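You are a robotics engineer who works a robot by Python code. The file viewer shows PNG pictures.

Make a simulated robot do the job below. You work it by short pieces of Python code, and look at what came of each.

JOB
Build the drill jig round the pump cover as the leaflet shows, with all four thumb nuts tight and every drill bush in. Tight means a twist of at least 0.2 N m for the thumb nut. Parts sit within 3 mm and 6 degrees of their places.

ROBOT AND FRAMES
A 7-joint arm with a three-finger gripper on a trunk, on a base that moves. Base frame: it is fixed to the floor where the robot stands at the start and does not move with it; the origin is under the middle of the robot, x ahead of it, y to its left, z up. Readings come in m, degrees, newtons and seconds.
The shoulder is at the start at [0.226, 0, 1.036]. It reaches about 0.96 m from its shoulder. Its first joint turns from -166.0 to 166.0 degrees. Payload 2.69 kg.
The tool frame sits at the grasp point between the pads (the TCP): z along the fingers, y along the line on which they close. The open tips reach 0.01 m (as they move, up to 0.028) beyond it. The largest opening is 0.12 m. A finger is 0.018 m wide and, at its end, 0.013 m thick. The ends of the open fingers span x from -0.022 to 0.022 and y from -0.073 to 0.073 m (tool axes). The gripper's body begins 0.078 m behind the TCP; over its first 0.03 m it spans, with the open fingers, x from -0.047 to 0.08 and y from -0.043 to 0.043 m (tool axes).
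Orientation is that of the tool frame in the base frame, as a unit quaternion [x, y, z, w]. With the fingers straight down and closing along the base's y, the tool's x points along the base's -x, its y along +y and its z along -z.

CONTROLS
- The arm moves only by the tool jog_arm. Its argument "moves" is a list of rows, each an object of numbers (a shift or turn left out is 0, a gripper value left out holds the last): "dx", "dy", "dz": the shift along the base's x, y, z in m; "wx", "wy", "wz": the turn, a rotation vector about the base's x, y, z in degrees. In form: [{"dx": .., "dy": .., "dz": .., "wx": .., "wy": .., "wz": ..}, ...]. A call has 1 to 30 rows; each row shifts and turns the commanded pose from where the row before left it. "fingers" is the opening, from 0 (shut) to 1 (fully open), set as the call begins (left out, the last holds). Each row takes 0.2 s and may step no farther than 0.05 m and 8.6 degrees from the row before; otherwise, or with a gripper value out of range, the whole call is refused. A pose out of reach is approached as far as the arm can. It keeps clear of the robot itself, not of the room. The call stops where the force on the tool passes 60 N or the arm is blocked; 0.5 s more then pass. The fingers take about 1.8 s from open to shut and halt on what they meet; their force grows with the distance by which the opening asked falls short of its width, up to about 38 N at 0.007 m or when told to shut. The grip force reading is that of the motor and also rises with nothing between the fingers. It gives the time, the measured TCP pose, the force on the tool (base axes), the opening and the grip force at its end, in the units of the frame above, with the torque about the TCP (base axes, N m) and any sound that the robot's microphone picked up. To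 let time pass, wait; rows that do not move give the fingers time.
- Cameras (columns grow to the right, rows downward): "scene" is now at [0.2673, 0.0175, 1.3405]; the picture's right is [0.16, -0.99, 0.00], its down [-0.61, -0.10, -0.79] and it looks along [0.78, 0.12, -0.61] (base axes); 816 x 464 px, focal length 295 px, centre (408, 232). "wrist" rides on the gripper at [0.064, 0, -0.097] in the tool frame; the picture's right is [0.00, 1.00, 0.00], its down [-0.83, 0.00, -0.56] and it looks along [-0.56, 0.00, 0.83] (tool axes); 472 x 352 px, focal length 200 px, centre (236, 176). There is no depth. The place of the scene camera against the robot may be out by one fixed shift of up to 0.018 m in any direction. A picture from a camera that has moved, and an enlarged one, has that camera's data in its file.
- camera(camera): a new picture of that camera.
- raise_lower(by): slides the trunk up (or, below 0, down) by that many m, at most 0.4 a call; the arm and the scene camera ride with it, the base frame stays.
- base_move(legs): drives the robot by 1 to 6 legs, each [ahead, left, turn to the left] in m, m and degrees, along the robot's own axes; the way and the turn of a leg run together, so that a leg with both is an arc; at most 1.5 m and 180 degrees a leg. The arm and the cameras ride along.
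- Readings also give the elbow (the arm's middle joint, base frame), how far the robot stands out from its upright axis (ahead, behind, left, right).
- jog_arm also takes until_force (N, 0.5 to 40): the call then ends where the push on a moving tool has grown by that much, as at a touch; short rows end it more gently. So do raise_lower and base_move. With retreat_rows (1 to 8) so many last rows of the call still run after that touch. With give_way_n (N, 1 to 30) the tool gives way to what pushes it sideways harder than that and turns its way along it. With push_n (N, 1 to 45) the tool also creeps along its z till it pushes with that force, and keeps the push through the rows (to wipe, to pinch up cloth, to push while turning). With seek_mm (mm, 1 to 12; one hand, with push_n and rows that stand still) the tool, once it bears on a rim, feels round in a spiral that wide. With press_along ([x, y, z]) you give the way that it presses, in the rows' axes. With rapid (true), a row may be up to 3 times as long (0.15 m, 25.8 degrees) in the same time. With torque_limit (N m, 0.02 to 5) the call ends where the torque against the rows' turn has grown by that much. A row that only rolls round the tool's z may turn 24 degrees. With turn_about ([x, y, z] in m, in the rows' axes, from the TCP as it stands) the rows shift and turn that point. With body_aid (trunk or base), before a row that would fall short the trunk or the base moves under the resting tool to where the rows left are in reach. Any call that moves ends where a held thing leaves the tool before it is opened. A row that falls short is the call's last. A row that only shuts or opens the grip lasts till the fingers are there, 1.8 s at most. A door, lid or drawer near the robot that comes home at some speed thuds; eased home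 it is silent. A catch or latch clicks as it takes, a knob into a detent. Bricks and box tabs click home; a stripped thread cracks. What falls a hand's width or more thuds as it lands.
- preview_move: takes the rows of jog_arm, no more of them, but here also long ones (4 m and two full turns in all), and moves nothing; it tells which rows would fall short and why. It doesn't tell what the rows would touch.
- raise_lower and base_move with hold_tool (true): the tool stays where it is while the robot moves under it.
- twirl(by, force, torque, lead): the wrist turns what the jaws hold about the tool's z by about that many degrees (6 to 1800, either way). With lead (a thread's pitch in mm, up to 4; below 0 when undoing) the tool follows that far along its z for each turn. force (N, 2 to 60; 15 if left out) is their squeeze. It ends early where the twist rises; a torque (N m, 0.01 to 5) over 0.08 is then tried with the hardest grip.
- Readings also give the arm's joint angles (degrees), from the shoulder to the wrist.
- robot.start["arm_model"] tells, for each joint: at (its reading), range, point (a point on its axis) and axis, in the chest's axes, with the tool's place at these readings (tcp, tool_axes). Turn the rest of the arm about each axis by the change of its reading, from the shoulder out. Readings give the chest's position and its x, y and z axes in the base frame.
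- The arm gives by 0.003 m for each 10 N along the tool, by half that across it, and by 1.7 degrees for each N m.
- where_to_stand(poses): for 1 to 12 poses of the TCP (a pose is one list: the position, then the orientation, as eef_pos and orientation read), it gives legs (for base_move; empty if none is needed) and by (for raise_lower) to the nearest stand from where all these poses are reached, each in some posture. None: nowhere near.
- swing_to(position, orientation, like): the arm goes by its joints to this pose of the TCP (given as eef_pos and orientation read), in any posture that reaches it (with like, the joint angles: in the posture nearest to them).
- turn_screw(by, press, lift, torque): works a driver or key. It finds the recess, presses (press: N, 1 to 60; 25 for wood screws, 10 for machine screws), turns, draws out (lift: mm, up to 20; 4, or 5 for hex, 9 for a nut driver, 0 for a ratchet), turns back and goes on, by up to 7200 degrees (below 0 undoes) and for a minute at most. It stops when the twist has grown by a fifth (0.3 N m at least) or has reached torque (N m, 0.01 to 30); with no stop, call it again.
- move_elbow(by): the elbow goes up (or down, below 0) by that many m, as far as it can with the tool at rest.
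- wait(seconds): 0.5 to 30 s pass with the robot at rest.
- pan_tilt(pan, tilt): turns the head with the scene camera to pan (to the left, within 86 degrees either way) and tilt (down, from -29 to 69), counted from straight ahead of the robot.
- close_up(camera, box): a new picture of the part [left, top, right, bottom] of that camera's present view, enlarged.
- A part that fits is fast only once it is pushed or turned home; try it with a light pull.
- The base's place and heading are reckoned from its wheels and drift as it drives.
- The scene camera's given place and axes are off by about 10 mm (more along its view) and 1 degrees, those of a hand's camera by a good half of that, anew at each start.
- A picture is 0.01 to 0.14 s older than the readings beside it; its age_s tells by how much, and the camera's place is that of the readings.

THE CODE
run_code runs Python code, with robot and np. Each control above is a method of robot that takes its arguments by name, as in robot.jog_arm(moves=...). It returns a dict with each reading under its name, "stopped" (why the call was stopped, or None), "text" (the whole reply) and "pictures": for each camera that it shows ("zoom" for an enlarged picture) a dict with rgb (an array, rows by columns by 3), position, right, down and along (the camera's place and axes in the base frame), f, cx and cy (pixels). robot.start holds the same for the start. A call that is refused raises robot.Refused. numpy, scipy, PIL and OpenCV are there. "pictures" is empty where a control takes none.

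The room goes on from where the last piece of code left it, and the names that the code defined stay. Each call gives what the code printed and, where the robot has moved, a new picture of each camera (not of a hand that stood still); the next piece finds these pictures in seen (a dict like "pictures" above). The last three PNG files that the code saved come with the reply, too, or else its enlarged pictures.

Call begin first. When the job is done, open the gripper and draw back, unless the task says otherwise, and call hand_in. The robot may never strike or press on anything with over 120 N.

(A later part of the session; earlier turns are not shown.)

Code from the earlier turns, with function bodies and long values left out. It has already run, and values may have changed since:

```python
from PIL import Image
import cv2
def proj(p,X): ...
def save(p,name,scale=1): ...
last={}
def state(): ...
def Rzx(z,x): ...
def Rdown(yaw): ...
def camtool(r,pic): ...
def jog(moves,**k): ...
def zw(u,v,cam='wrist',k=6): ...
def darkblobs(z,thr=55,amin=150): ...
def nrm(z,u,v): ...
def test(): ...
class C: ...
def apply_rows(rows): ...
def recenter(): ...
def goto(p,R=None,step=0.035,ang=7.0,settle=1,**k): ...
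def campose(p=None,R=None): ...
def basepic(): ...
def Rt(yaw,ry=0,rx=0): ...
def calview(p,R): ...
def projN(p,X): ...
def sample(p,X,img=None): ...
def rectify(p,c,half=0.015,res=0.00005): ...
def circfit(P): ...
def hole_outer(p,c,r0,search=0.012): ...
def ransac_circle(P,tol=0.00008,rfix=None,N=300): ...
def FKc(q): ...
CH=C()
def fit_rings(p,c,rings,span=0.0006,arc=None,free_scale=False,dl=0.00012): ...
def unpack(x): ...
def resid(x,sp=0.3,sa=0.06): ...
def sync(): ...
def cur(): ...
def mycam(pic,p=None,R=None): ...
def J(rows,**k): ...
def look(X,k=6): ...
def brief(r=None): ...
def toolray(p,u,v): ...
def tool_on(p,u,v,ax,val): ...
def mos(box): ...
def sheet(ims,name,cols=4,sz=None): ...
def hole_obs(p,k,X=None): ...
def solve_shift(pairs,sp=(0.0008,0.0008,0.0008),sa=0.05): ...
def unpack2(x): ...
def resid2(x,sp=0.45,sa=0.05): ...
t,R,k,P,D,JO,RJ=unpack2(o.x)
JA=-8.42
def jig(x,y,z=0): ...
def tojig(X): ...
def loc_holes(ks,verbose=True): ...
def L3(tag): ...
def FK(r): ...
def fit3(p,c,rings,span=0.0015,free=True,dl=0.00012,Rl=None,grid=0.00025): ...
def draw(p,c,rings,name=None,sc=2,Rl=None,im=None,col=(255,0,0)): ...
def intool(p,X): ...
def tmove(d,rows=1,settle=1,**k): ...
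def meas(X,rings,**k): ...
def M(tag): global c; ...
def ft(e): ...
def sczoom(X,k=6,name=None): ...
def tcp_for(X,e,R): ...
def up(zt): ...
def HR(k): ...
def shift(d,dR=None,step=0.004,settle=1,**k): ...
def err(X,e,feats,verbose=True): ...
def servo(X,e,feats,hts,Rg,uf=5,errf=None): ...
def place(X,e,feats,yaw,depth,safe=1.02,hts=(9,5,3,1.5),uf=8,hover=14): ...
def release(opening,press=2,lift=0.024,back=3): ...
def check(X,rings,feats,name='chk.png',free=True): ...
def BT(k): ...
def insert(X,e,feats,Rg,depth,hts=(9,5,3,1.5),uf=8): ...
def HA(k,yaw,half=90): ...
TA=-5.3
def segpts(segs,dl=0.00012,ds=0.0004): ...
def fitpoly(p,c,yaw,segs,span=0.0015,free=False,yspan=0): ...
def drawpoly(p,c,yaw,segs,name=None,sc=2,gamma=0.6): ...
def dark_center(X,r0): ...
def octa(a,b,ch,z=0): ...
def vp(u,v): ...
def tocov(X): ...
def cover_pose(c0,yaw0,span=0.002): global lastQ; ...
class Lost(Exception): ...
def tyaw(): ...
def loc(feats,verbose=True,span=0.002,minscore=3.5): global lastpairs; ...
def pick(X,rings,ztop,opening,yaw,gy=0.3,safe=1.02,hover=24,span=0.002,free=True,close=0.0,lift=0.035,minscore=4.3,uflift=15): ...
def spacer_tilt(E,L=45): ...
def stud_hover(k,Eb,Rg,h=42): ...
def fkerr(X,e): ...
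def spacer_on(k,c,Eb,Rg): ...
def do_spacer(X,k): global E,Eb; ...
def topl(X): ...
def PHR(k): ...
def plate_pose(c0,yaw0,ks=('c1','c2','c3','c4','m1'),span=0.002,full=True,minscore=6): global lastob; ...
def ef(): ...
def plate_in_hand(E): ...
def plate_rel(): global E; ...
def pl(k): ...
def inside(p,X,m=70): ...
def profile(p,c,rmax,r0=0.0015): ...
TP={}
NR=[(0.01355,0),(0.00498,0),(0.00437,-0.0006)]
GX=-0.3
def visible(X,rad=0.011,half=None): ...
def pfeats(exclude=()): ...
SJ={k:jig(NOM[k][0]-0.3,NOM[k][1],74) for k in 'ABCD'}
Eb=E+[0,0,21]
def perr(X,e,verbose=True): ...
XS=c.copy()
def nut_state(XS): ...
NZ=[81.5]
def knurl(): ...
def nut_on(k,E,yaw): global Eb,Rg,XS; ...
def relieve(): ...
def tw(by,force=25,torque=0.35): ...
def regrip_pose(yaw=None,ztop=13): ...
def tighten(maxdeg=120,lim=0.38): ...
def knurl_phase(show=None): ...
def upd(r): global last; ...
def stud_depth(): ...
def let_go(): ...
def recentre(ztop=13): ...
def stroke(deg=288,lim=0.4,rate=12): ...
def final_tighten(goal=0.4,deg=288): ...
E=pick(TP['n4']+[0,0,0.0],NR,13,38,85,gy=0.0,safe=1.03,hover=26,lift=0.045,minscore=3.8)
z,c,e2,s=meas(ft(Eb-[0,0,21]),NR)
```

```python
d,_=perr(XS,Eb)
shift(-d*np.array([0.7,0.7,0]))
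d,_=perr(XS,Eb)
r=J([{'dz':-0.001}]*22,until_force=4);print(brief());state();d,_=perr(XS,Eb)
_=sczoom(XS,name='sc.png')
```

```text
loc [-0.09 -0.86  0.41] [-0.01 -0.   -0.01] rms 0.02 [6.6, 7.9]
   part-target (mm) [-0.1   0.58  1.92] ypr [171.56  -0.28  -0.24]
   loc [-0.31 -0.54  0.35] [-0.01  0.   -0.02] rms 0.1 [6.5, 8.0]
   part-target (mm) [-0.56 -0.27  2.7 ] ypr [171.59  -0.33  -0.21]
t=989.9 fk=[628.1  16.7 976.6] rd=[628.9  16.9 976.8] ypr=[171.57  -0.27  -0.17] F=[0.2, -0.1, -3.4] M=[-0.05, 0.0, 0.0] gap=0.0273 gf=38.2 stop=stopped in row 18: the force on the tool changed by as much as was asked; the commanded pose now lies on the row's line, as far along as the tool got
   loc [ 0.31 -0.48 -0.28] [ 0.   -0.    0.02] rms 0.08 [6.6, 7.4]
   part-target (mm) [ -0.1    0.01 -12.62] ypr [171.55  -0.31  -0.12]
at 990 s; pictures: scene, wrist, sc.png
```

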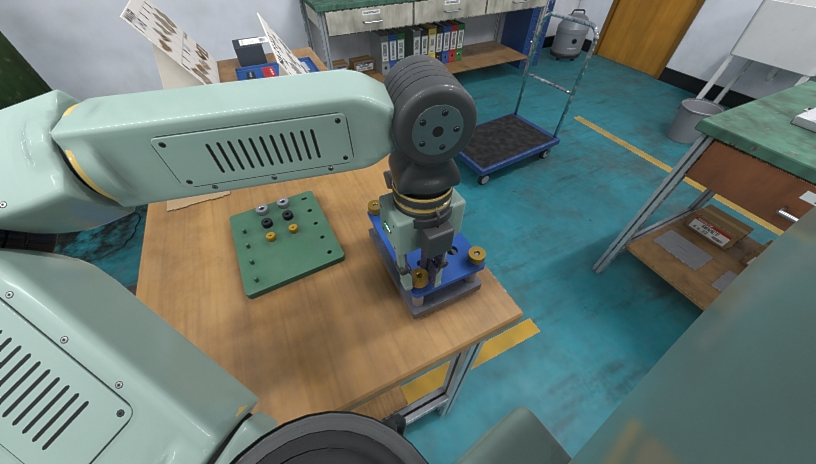

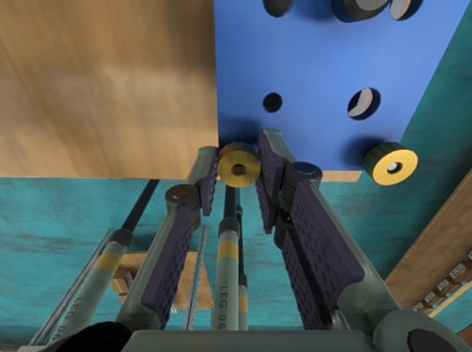

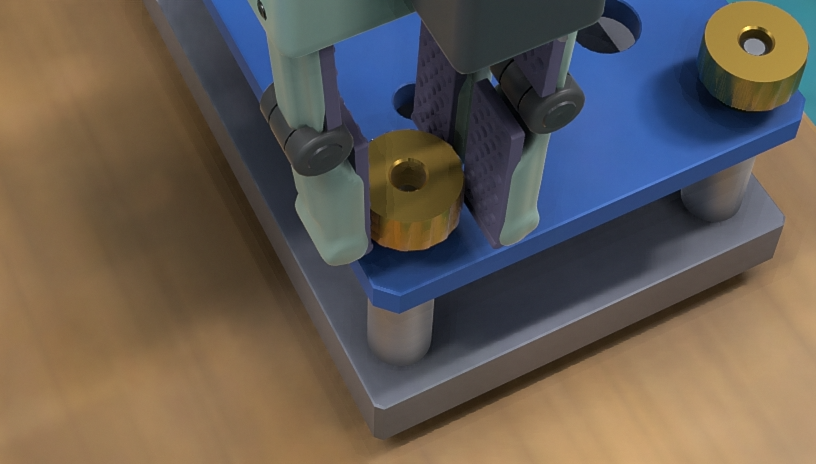

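```python
J([{'dz':-0.0015},{},{}]);print(brief())
n=int(min(24,(160-last['joint angles'][6])/9))
r=J([{'wz':-9,'dz':-0.00003}]*n+[{}]*2,torque_limit=0.2);print(brief(),r['joint angles'][6])
NZ[0]=81.3
_=nut_state(XS)
_=sczoom(XS,name='sc.png')
```

```text
t=991.1 fk=[627.9  16.5 978.4] rd=[628.3  16.6 977.6] ypr=[171.49  -0.25  -0.13] F=[0.14, 0.59, -0.73] M=[-0.01, 0.01, -0.03] gap=0.0273 gf=38.3 stop=None
t=996.4 fk=[626.4  17.4 975.5] rd=[628.8  16.5 976.1] ypr=[-44.54   0.05  -0.2 ] F=[-4.35, -1.51, -6.71] M=[-0.03, 0.02, 0.04] gap=0.0273 gf=38.0 stop=None 108.0
nut top [-87.97  52.45  80.55] gap to plate 3.55 score 5.7 in tool [-0.61  0.36 14.71] tcp-stud [-0.56  1.32] nf 0
at 996 s; pictures: scene, wrist, nut.png, sc.png
```

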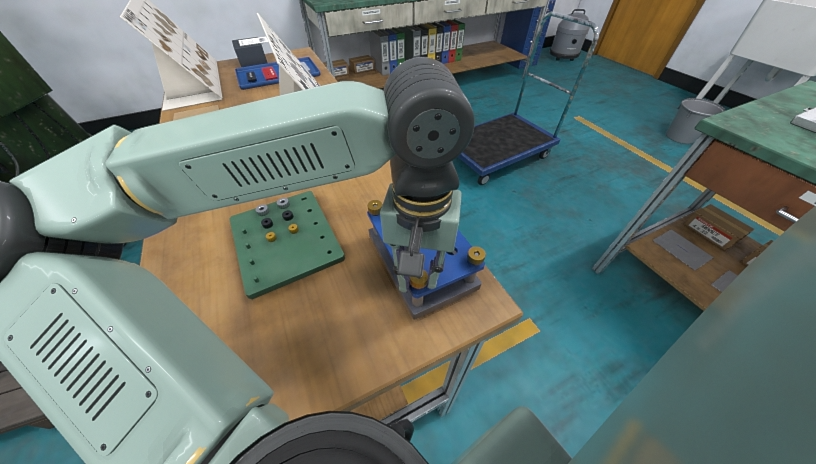

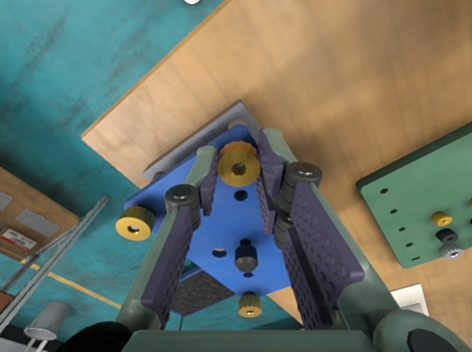

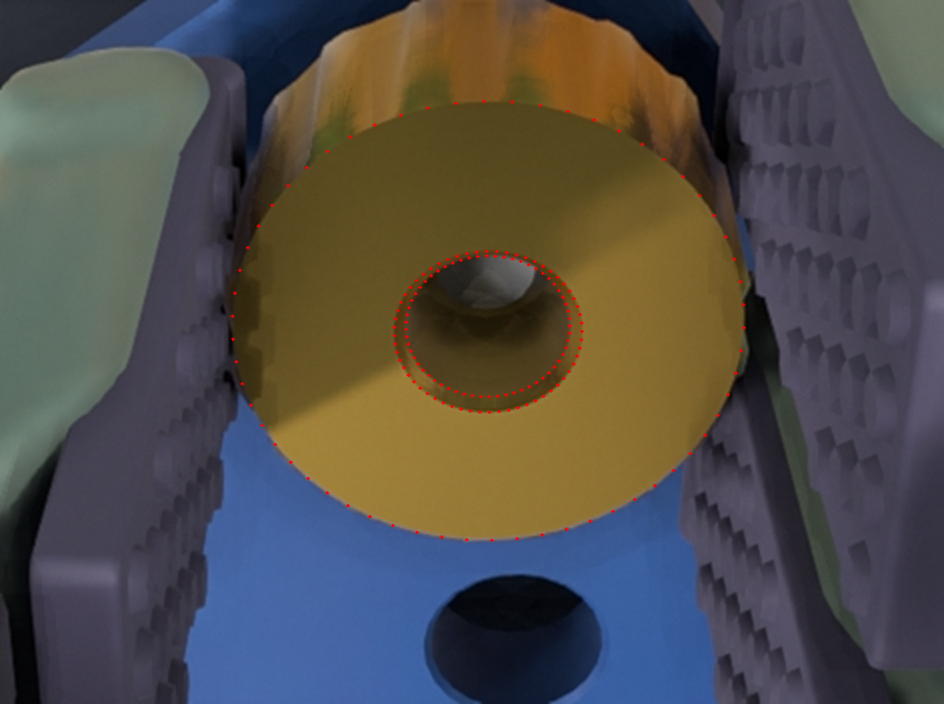

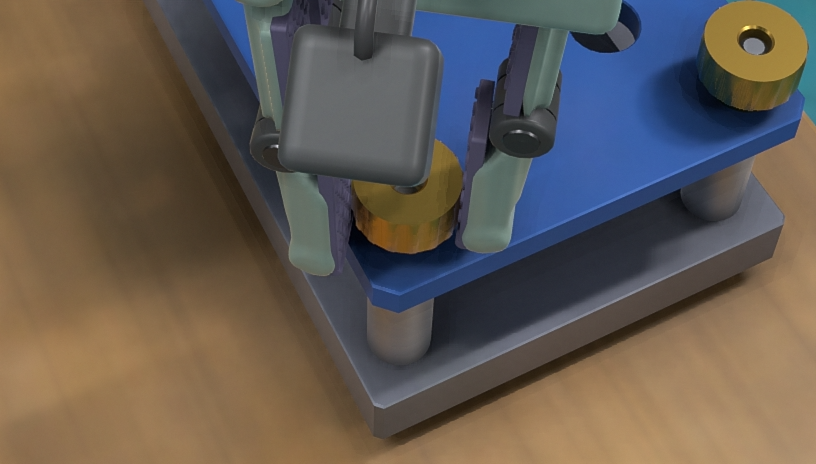

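```python
for i in range(4):
    r=stroke()
    if r['stopped'] or NZ[0]<77.9 or r['moment'][2]>0.15: break
print(NZ, stud_depth())
```

```text
centred [ 0.65 -0.06  0.2 ] 6.8
stroke 272 t=1009.7 fk=[626.8  16.7 973.1] rd=[627.   18.1 973.4] ypr=[-80.42  -0.27   0.01] F=[-0.2, 0.0, -2.7] M=[0.0, -0.01, -0.02] gap=0.0271 gf=37.7 stop=None 98.3 1.1393
nut top [-87.67  51.13  80.1 ] gap to plate 3.1 score 8.7 in tool [-0.02  0.43 13.11] tcp-stud [-0.25 -0.22] nf 1
   centred [ 0.41 -0.16 -0.26] 6.7
stroke 272 t=1020.8 fk=[626.6  17.3 972.8] rd=[627.7  17.2 971.7] ypr=[-80.72   0.24  -0.27] F=[-3.5, 1.1, -0.2] M=[0.05, 0.17, 0.03] gap=0.0267 gf=38.0 stop=None 99.7 1.126
nut top [-88.47  52.07  79.84] gap to plate 2.84 score 9.5 in tool [-0.42  0.17 12.49] tcp-stud [-0.63  1.16] nf 1
   centred [-0.22 -0.02  0.52] 6.5
stroke 270 t=1031.0 fk=[626.9  16.6 972.8] rd=[626.4  17.  970.8] ypr=[-80.74  -0.16  -0.1 ] F=[0.2, -4.4, -0.2] M=[0.04, 0.02, 0.03] gap=0.0264 gf=38.2 stop=None 100.5 1.1229
nut top [-88.47  52.06  78.8 ] gap to plate 1.8 score 9.2 in tool [ 0.34  0.19 13.22] tcp-stud [-0.58  0.49] nf 1
   centred [ 0.26 -0.86 -0.64] 7.0
stroke 270 t=1043.4 fk=[626.4  16.5 971.8] rd=[627.   18.2 969. ] ypr=[-81.38   0.25  -0.28] F=[-1.1, 0.2, -0.8] M=[-0.03, -0.02, -0.06] gap=0.0267 gf=37.8 stop=None 101.6 1.1156
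nut top [-88.71  51.91  78.03] gap to plate 1.03 score 9.6 in tool [-0.12  0.36 12.44] tcp-stud [-1.03  0.71] nf 1
[np.float64(78.02961927002683)] (np.float64(3.41), np.float64(14.5))
at 1043 s; pictures: scene, wrist, nut.png
```

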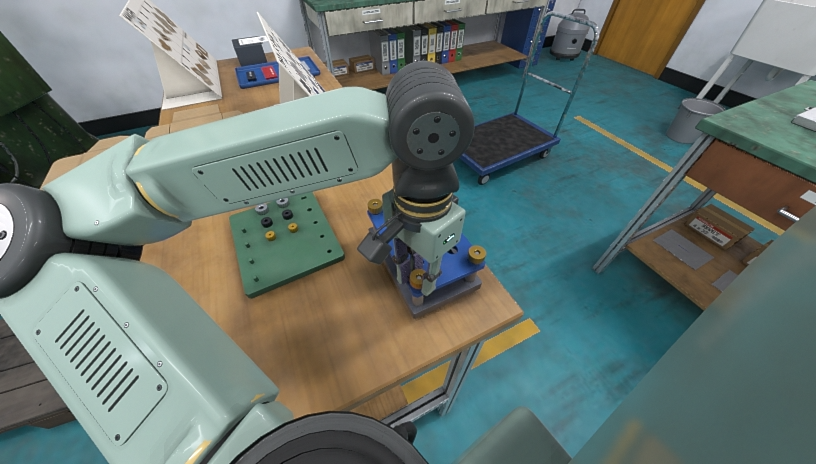

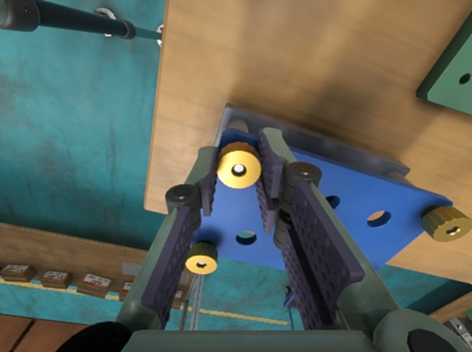

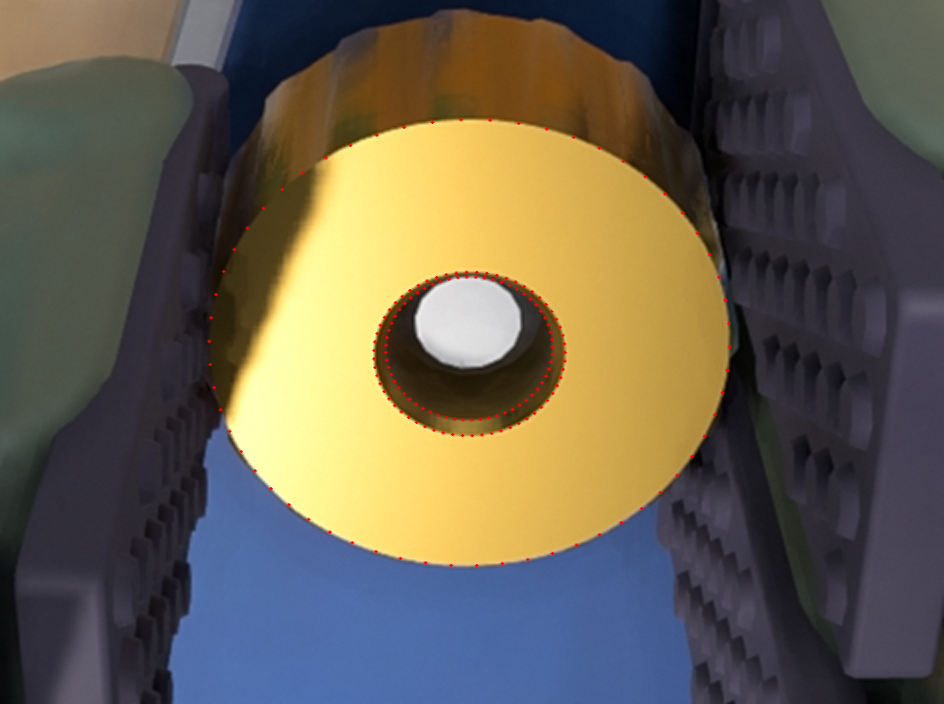

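```python
m=final_tighten();print(m)
if m<0.38:
    m=final_tighten(deg=200 if m<0.15 else 150);print(m)
```

```text
centred [ 0.02 -0.51  1.13] 7.0
[(12, 0.03), (25, -0.01), (38, 0.04), (52, 0.05), (66, 0.0), (80, 0.02), (94, 0.02), (108, 0.02), (122, 0.0), (136, 0.02), (150, 0.07), (164, 0.07), (177, 0.19), (184, 0.18), (192, 0.16), (198, 0.26), (206, 0.22), (212, 0.25), (220, 0.25), (226, 0.31), (234, 0.3), (241, 0.16), (246, 0.37), (255, 0.16), (261, 0.23), (267, 0.42), (273, 0.42)] None
t=1069.9 fk=[627.2  16.8 971.2] rd=[627.3  17.6 971.2] ypr=[-85.24   0.04  -0.3 ] F=[-0.7, -0.1, 1.4] M=[0.0, 0.02, 0.42] gap=0.0268 gf=37.3 stop=None
nut top [-87.87  51.43  76.68] gap to plate -0.32 score 10.0 in tool [-0.26  0.18 14.26] tcp-stud [-0.09  0.34] nf 1
stud depth (np.float64(2.59), np.float64(14.8))
0.42
at 1070 s; pictures: scene, wrist, nut.png
```

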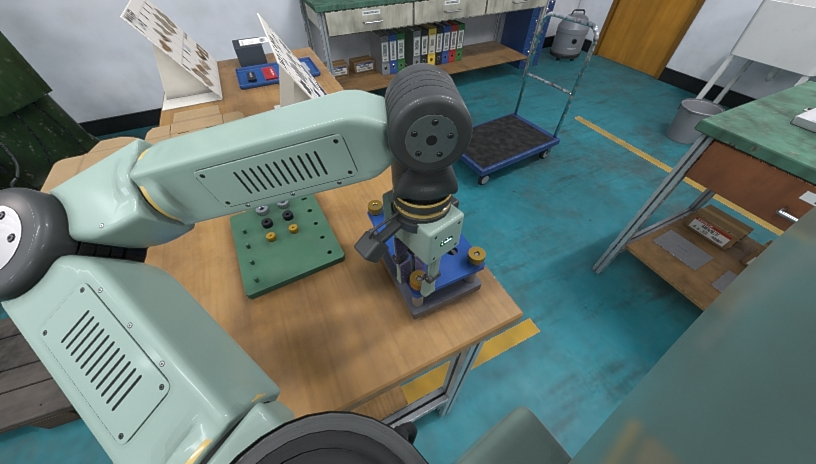

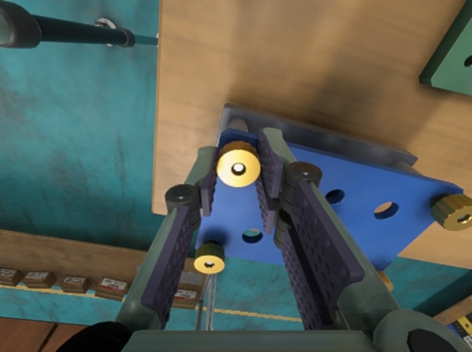

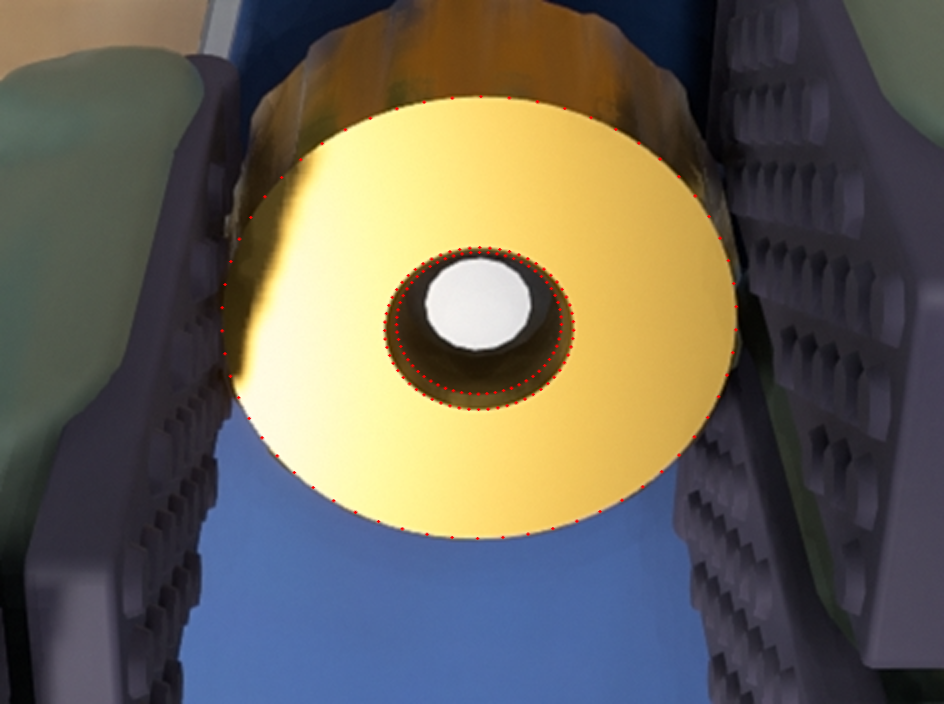

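```python
let_go();up(1.04);print(brief(),last['joint angles'],last['elbow'])
XS=jig(88.1,51.5,74);NZ[0]=77
Rg=Rt(60)
goto(np.r_[cur()[0][:2],1.04],Rt(-10),settle=0)
goto(np.r_[XS[:2],1.04],Rg,settle=2);print(brief(),last['joint angles'],last['elbow'])
F=pfeats();print([np.round(tojig(f[0])) for f in F]);p,R=loc(F)
X=np.r_[XS[:2],JO[2]+0.077];z=mycam(look(X),p,R);c,s=fit3(z,X,NR,span=0.002);print(tojig(c),s);_=draw(z,c,NR,'nut.png')
```

```text
t=1072.4 fk=[ 627.1   16.1 1002.2] rd=[ 628.4   17.2 1001. ] ypr=[-86.2    0.01  -0.3 ] F=[-0.7, 0.0, 0.2] M=[-0.02, 0.04, 0.0] gap=0.0418 gf=0.0 stop=None
t=1073.3 fk=[ 627.2   17.  1041.9] rd=[ 627.4   17.1 1040.1] ypr=[-86.07   0.09  -0.27] F=[-0.6, 0.7, 0.6] M=[0.02, 0.0, 0.01] gap=0.0418 gf=0.0 stop=None [-23.3, 104.7, 51.6, 130.2, 52.2, 107.1, 148.6] [0.7576, 0.3258, 1.15]
t=1078.2 fk=[ 801.4  -10.  1042.2] rd=[ 802.3   -8.9 1040.3] ypr=[60.06  0.2   0.13] F=[0.37, -0.35, 0.49] M=[0.02, 0.0, -0.03] gap=0.0418 gf=0.2 stop=None [-27.2, 114.5, 71.2, 105.1, 60.8, 100.0, 35.8] [0.7344, 0.3359, 1.1934]
[array([ 52., -30.,  56.]), array([-52.,  30.,  56.]), array([-0., 33., 56.]), array([52., 30., 56.])]
   loc [-0.39 -0.38 -0.37] [-0. -0. -0.] rms 0.06 [7.2, 6.9, 6.6, 6.0]
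[88.1755 51.6595 76.4911] 4.883243560791016
at 1078 s; pictures: scene, wrist, nut.png
```

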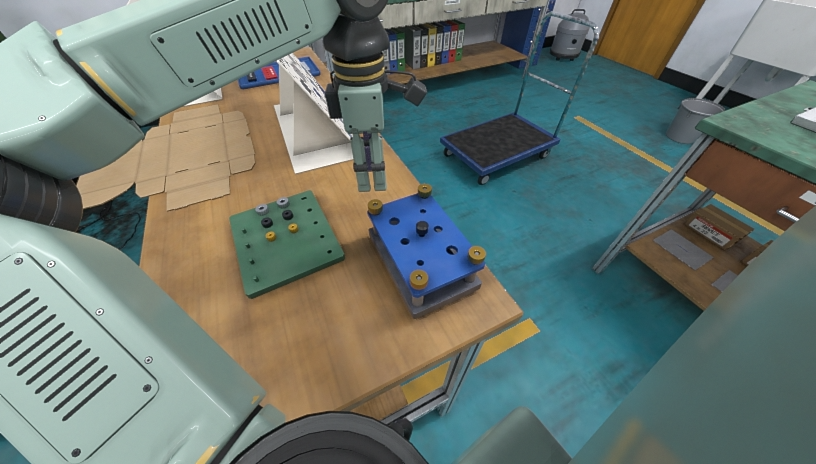

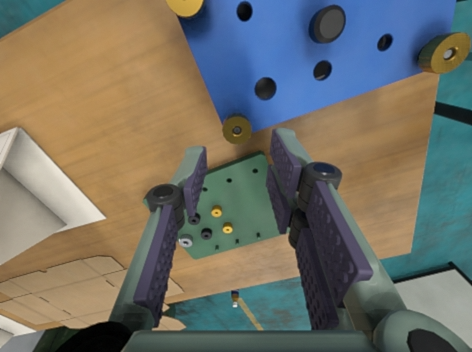

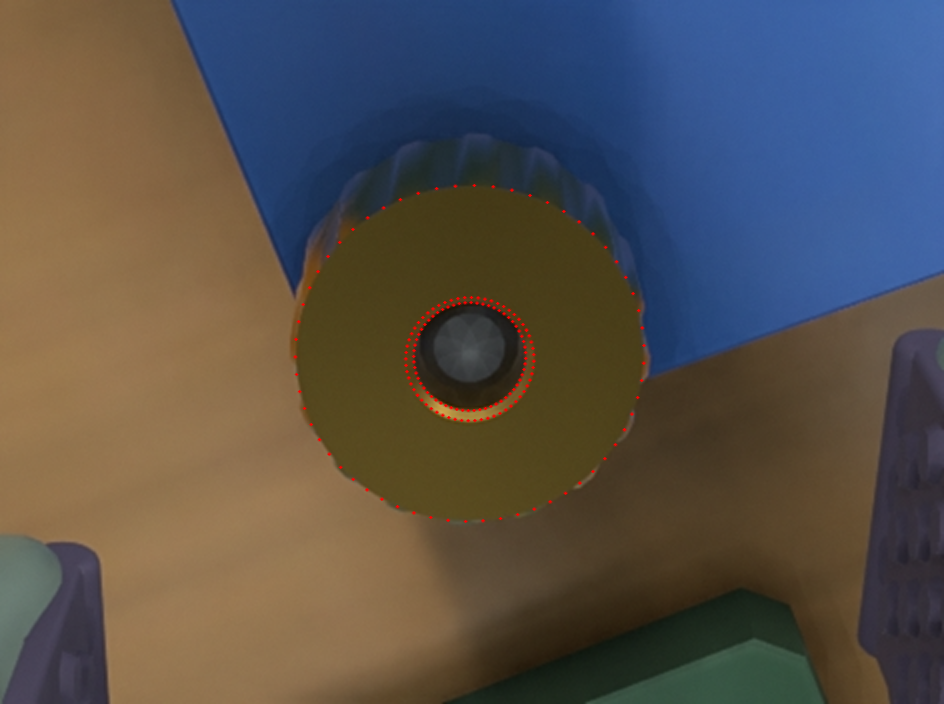

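```python
XS=np.r_[c[:2],XS[2]]
goto(tcp_for(np.r_[XS[:2],JO[2]+0.077+0.022],[-0.1,0.2,13],Rg),Rg,settle=1)
regrip_pose(yaw=60)
m=final_tighten(deg=125);print(m)
```

```text
err [-0.43  1.9   4.15] 5.8
   err [-0.18 -0.3   3.68] 5.8
   err [ 0.   -0.4  -0.93] 5.9
   centred [-0.13 -0.37 -0.77] 6.0
[(12, 0.34), (19, 0.45), (26, 0.48)] None
t=1084.9 fk=[801.3  -9.8 969.3] rd=[802.5  -9.2 968.5] ypr=[32.98  0.03  0.24] F=[-3.2, 2.9, -1.0] M=[0.0, 0.01, 0.48] gap=0.027 gf=37.6 stop=None
nut top [88.3  51.55 76.73] gap to plate -0.27 score 5.9 in tool [-0.6   0.31 12.24] tcp-stud [-0.19 -0.75] nf 1
stud depth (np.float64(2.71), np.float64(7.0))
0.48
at 1085 s; pictures: scene, wrist, nut.png
```

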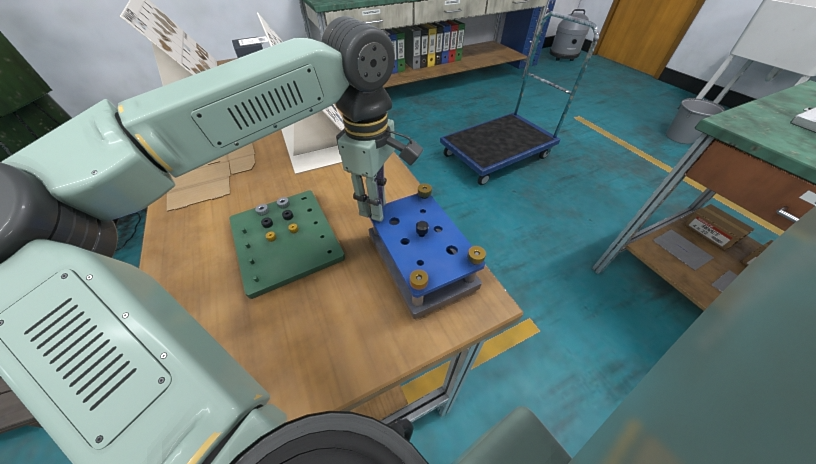

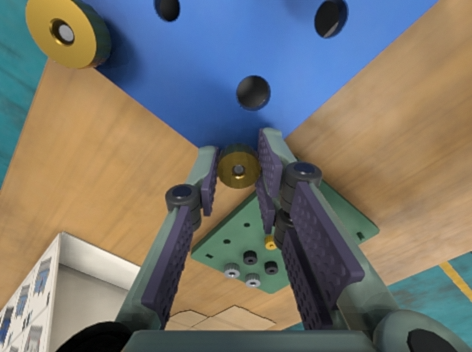

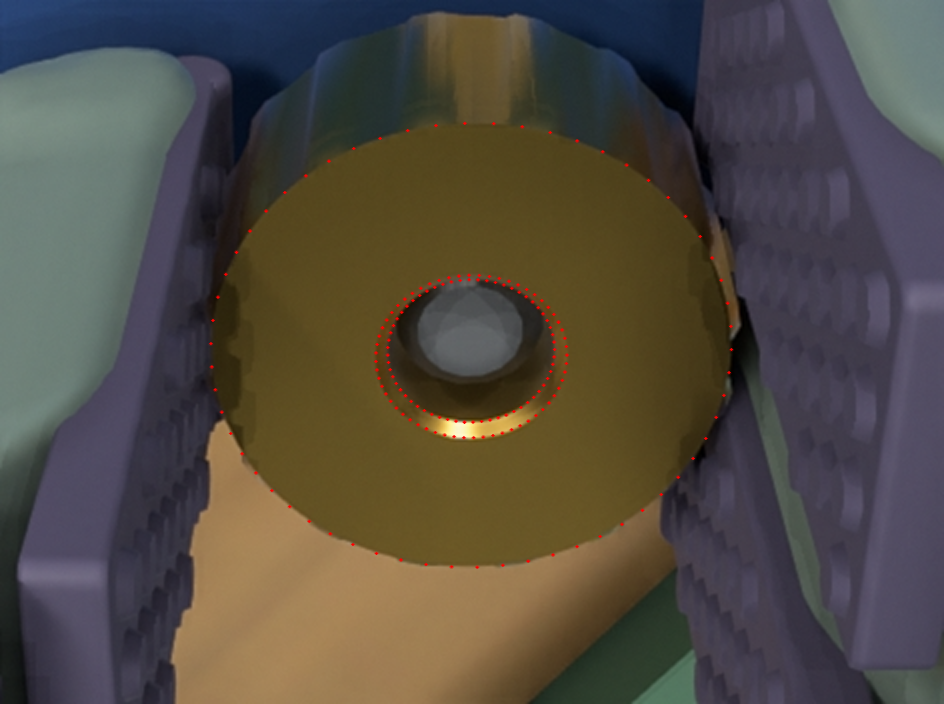

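```python
let_go();up(1.04)
GX=-0.8
BR={'y':[(0.00856,0),(0.00308,0),(0.00247,-0.0006)],'k':[(0.01055,0),(0.00458,0),(0.00397,-0.0006)],'g':[(0.01256,0),(0.00607,0),(0.00547,-0.0006)]}
HD={'y':18,'k':22,'g':26}
def clearance(c,yaw,g,obs,th=14.5):
    """c: centre (base m), obs: list of (centre, radius mm). min gap in mm"""
    R=Rt(yaw);best=1e9
    for X,r_ in obs:
        q=R.inv().apply(np.r_[(np.array(X)-c)[:2],0])*1000
        for (x0,x1,y0,y1) in((-10,9,-g/2-th,-g/2),(-23,22,g/2,g/2+th)):
            dx=max(x0-q[0],0,q[0]-x1);dy=max(y0-q[1],0,q[1]-y1);best=min(best,np.hypot(dx,dy)-r_)
    return best
fixed=[(SJ[k],14) for k in 'ABCD']+[(jig(0,0,56),11)]
order=[('y','s1'),('y','s2'),('k','m1'),('k','m2'),('g','l1'),('g','l2')]
obs=list(fixed)
for col,k in order:
    print(k,[(y,round(clearance(pl(k),y,HD[col]+10,obs))) for y in range(-90,230,10)])
    obs.append((pl(k),HD[col]/2))
Rg=Rt(TA)
goto(np.r_[tcp_for(TP['y1'],[GX,0.3,19],Rg)[:2],1.04],Rg,fingers=30/120,settle=0)
goto(tcp_for(TP['y1']+[0,0,0.05],[GX,0.3,19],Rg),Rg,settle=2);print(brief(),last['joint angles'],last['elbow'])
for n in('y1','y2','k1','k2','g1','g2'):
    z=look(TP[n]);c,s=fit3(z,TP[n],BR[n[0]],span=0.002);print(n,np.round(c*1000,1),round(s,1))
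    if n=='y1': _=draw(z,c,BR['y'],'b.png')
```

```text
t=1088.8 fk=[ 801.6   -8.9 1001.6] rd=[ 802.3   -9.1 1000.4] ypr=[32.37 -0.    0.14] F=[0.1, 0.2, -0.2] M=[0.0, -0.02, -0.02] gap=0.0419 gf=0.1 stop=None
s1 [(-90, -8), (-80, -5), (-70, -1), (-60, 3), (-50, 6), (-40, 10), (-30, 14), (-20, 16), (-10, 13), (0, 8), (10, 4), (20, 0), (30, -2), (40, -1), (50, 0), (60, -1), (70, -2), (80, 0), (90, 4), (100, 9), (110, 13), (120, 17), (130, 15), (140, 11), (150, 7), (160, 4), (170, 1), (180, -4), (190, -8), (200, -6), (210, -3), (220, -1)]
s2 [(-90, 4), (-80, 9), (-70, 13), (-60, 17), (-50, 15), (-40, 11), (-30, 7), (-20, 4), (-10, 1), (0, -4), (10, -8), (20, -6), (30, -3), (40, -1), (50, 0), (60, -1), (70, -3), (80, -6), (90, -8), (100, -5), (110, -1), (120, 3), (130, 6), (140, 10), (150, 14), (160, 16), (170, 13), (180, 8), (190, 4), (200, 0), (210, -2), (220, -1)]
m1 [(-90, 4), (-80, 0), (-70, -4), (-60, -7), (-50, -11), (-40, -11), (-30, -11), (-20, -9), (-10, -9), (0, -9), (10, -10), (20, -11), (30, -11), (40, -9), (50, -6), (60, -2), (70, 2), (80, 7), (90, 12), (100, 11), (110, 8), (120, 5), (130, 1), (140, -4), (150, -9), (160, -9), (170, -9), (180, -9), (190, -9), (200, -4), (210, 1), (220, 5)]
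m2 [(-90, 12), (-80, 11), (-70, 8), (-60, 5), (-50, 1), (-40, -3), (-30, -9), (-20, -9), (-10, -9), (0, -9), (10, -10), (20, -5), (30, 0), (40, 4), (50, 5), (60, 8), (70, 11), (80, 9), (90, 5), (100, 0), (110, -4), (120, -7), (130, -11), (140, -11), (150, -11), (160, -9), (170, -9), (180, -9), (190, -10), (200, -11), (210, -11), (220, -10)]
l1 [(-90, -5), (-80, -5), (-70, -4), (-60, -5), (-50, -5), (-40, -3), (-30, 2), (-20, 8), (-10, 12), (0, 16), (10, 15), (20, 12), (30, 10), (40, 5), (50, 2), (60, -2), (70, -7), (80, -11), (90, -8), (100, -5), (110, -4), (120, -5), (130, -6), (140, -9), (150, -11), (160, -6), (170, -2), (180, 2), (190, 6), (200, 11), (210, 6), (220, 2)]
l2 [(-90, -8), (-80, -5), (-70, -4), (-60, -5), (-50, -6), (-40, -9), (-30, -11), (-20, -6), (-10, -2), (0, 2), (10, 6), (20, 11), (30, 6), (40, 2), (50, 3), (60, 6), (70, 5), (80, -1), (90, -5), (100, -5), (110, -4), (120, -5), (130, -5), (140, -3), (150, 2), (160, 8), (170, 12), (180, 16), (190, 15), (200, 12), (210, 10), (220, 5)]
t=1092.5 fk=[915.  129.3 943.9] rd=[915.6 129.2 943.5] ypr=[-5.5   0.09  0.16] F=[0.19, -0.52, -0.31] M=[0.01, -0.01, -0.05] gap=0.0298 gf=0.0 stop=None [-41.8, 103.3, 79.8, 101.7, 74.8, 97.2, 124.0] [0.7148, 0.428, 1.1244]
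y1 [916.3 130.  878.7] 5.1
y2 [920.7 175.8 878.6] 5.9
k1 [962.4 126.5 878.1] 4.5
k2 [966.1 170.5 872. ] 2.2
g1 [1006.1  121.5  878.6] 6.1
g2 [1003.1  164.3  883.7] 2.0
at 1092 s; pictures: scene, wrist, b.png
```

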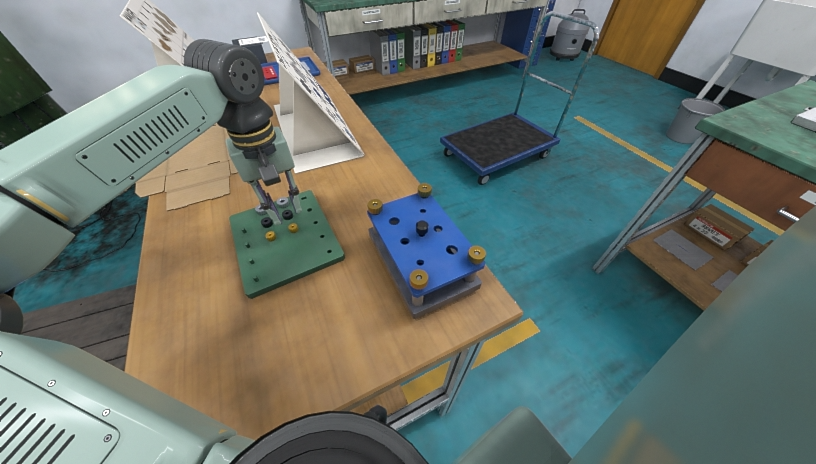

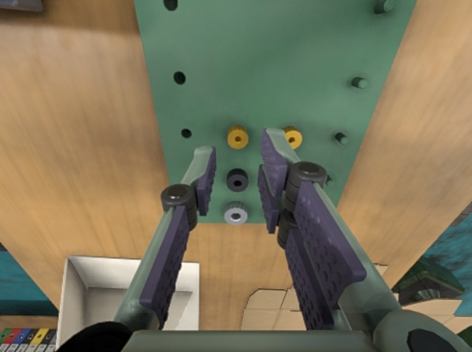

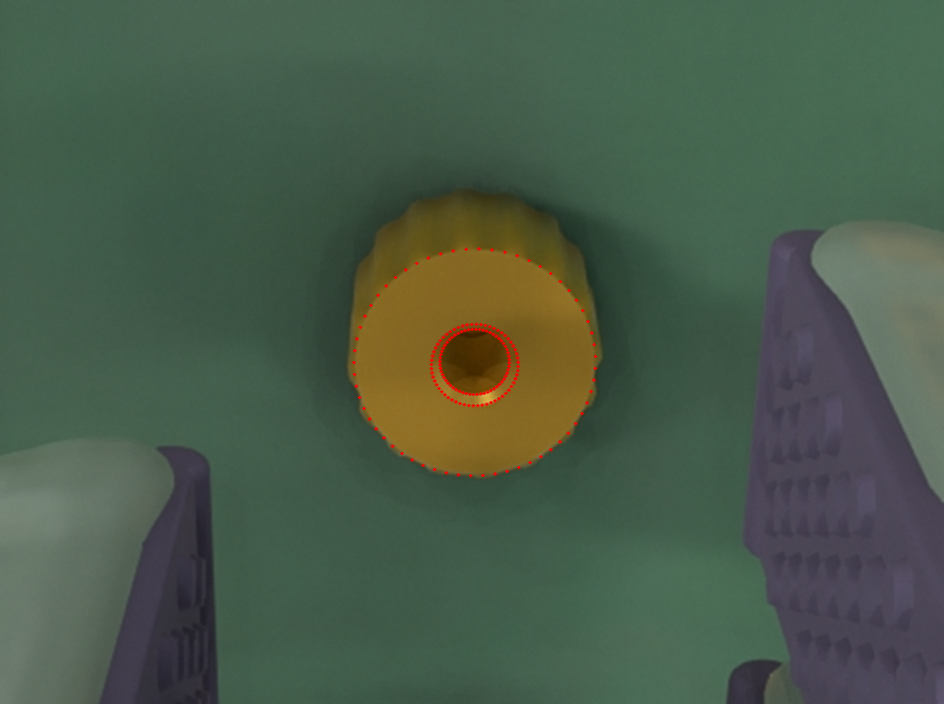

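```python
for n in('y1','y2','k1','k2','g1','g2'): TP[n]=TP[n]+np.array([0.0004,0.0002,0.0011])
E=pick(TP['y1'],BR['y'],18.7,30,TA,safe=0.94,minscore=4.0)
_=sczoom(ft(E)-[0,0,0.01],name='sc.png')
```

```text
pick err [ 0.43  0.94 22.7 ] score 4.8 X [916.5 129.4 879.3]
   pick err [ 0.03 -0.1  15.68] score 4.7 X [915.7 129.1 879.2]
   pick err [ 0.15 -0.15  7.08] score 5.0 X [916.1 129.4 879. ]
   pick err [ 0.15 -0.39 -0.33] score 5.1 X [916.1 129.2 878.8]
closed t=1097.9 fk=[915.7 129.3 896.9] rd=[916.6 129.6 896. ] ypr=[-5.27 -0.11 -0.04] F=[0.02, 0.12, -0.23] M=[0.0, 0.01, 0.0] gap=0.0155 gf=37.9 stop=None
t=1099.1 fk=[916.1 128.9 909.7] rd=[916.6 129.3 908.1] ypr=[-5.36 -0.09 -0.  ] F=[-0.3, 1.0, -0.5] M=[0.0, 0.06, 0.01] gap=0.0155 gf=37.6 stop=None
t=1100.2 fk=[915.8 128.9 934. ] rd=[916.5 128.5 932.8] ypr=[-5.3  -0.21 -0.07] F=[-0.1, 0.2, -0.8] M=[0.0, -0.02, -0.01] gap=0.0155 gf=37.8 stop=None
in hand [ 0.2376  0.4659 18.1351] 5.208249092102051
at 1100 s; pictures: scene, wrist, inhand.png, sc.png
```

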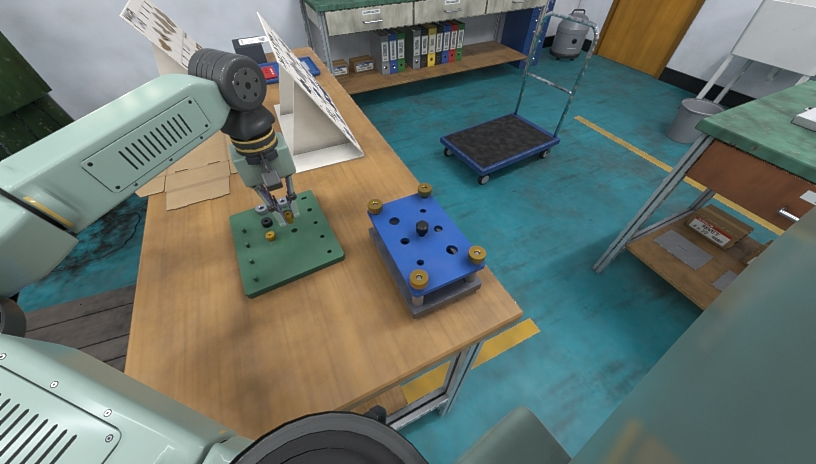

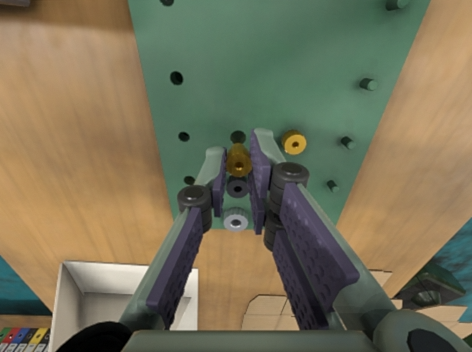

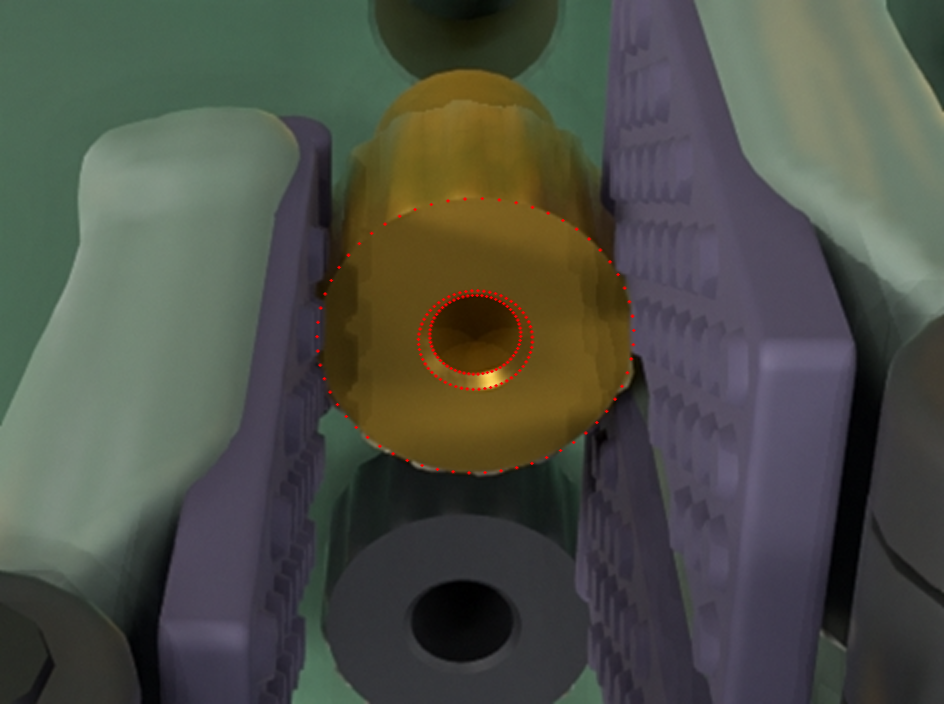

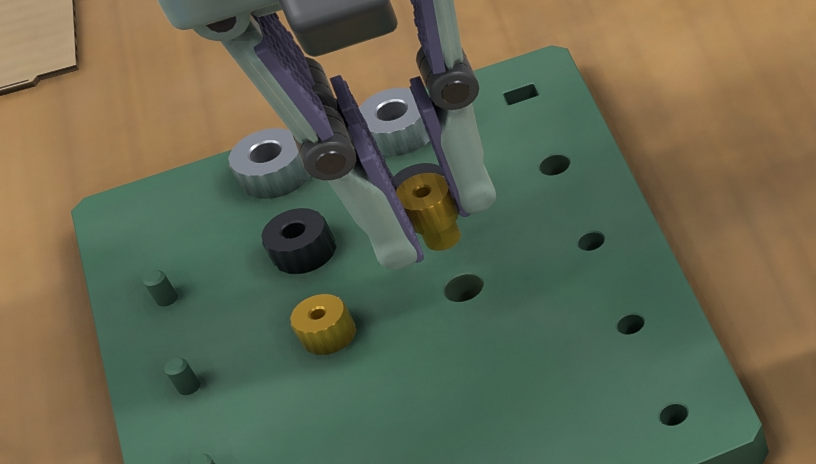

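```python
z,c,e2,s=meas(ft(E),BR['y']);print(e2,s)
p,R=cur();Rl=R*Rdown(0).inv()
im=draw(z,c,BR['y'],Rl=Rl,sc=3)
im=draw(z,c,[(0.009,-0.012,(110,250))],Rl=Rl,sc=3,im=im,col=(0,255,255))
for L,col in((0.020,(255,0,255)),(0.022,(0,0,255)),(0.024,(255,255,255))):
    im=draw(z,c,[(0.0059,-L,(110,250))],Rl=Rl,sc=3,im=im,col=col)
Image.fromarray(im[:800,350:1100]).save('a.png')
zs=sczoom(ft(E)-[0,0,0.01],k=6)
u,v=proj(zs,ft(E));print(u,v)
a=np.asarray(zs['rgb']).astype(np.uint8)
Image.fromarray(cv2.resize(a[150:290,360:500],None,fx=6,fy=6,interpolation=cv2.INTER_CUBIC)).save('b.png')
```

```text
[ 0.1944  0.4762 18.2208] 5.089574813842773
397.99958269814204 210.2366047912993
at 1100 s; pictures: a.png, b.png
```

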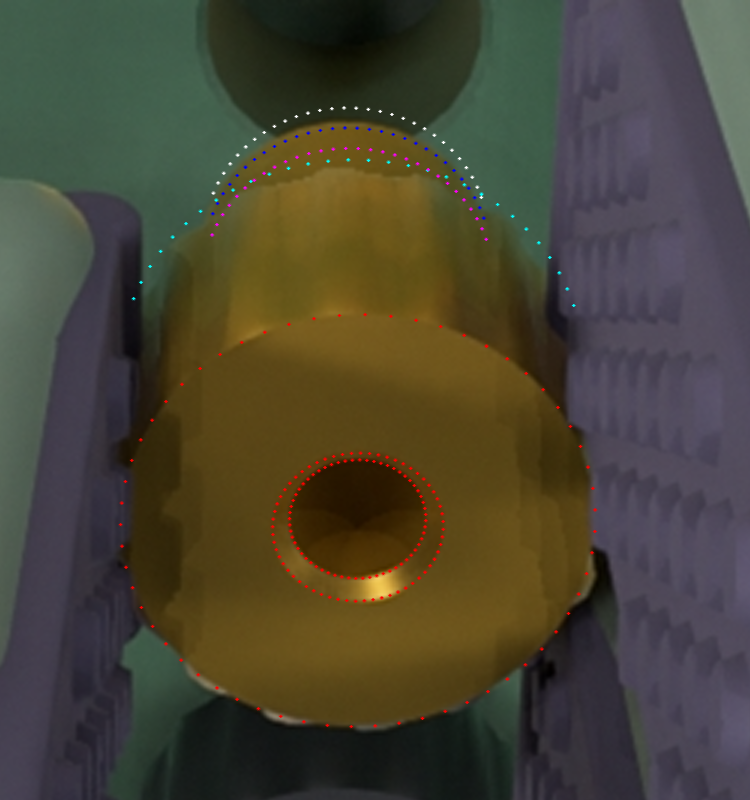

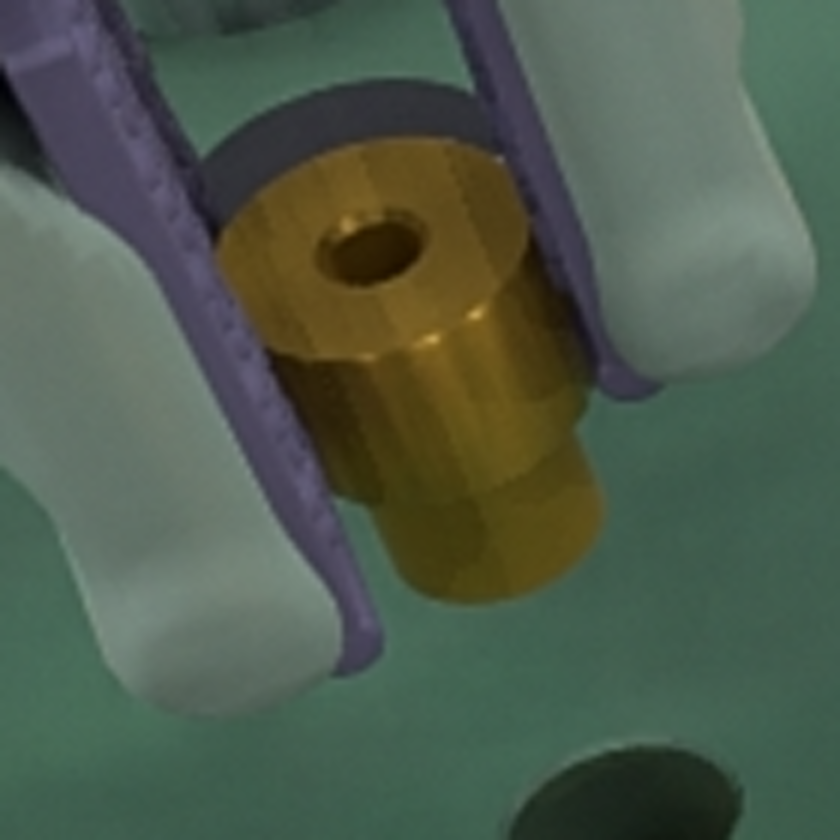

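```python
E=e2.copy();Eb=E+[0,0,24];k='s2';Rg=Rt(158)
up(1.04)
goto(np.r_[0.5*(cur()[0][:2]+pl(k)[:2]),1.04],Rt(75),settle=0)
goto(np.r_[tcp_for(pl(k),Eb,Rg)[:2],1.04],Rg,settle=0)
goto(tcp_for(pl(k)+[0,0,0.03],Eb,Rg),Rg,settle=2);print(brief(),last['joint angles'],last['elbow'])
F=pfeats();print([np.round(tojig(f[0])) for f in F])
d,_=perr(pl(k),Eb)
z,c,e2,s=meas(ft(E),BR['y']);print(e2,s)
zs=sczoom(ft(E)-[0,0,0.01],k=6,name='sc.png')
_=draw(z,c,BR['y'],'inhand.png')
```

```text
t=1107.8 fk=[ 658.2  -10.  1007.4] rd=[ 658.7   -9.5 1007.1] ypr=[157.67   0.06   0.04] F=[0.1, -0.35, -1.25] M=[-0.02, -0.03, -0.03] gap=0.0155 gf=37.7 stop=None [-26.8, 112.2, 63.1, 128.1, 56.1, 95.5, -85.5] [0.7387, 0.3377, 1.188]
[array([ -0., -33.,  56.]), array([-0., 33., 56.]), array([-52., -30.,  56.])]
   loc [-0.48 -0.65  0.59] [-0.    0.    0.03] rms 0.08 [7.5, 5.5, 6.5]
   part-target (mm) [-1.29 -0.92 29.48] ypr [157.7    0.06   0.04]
[ 0.2038  0.4866 18.2444] 5.348950386047363
at 1108 s; pictures: scene, wrist, sc.png, inhand.png
```

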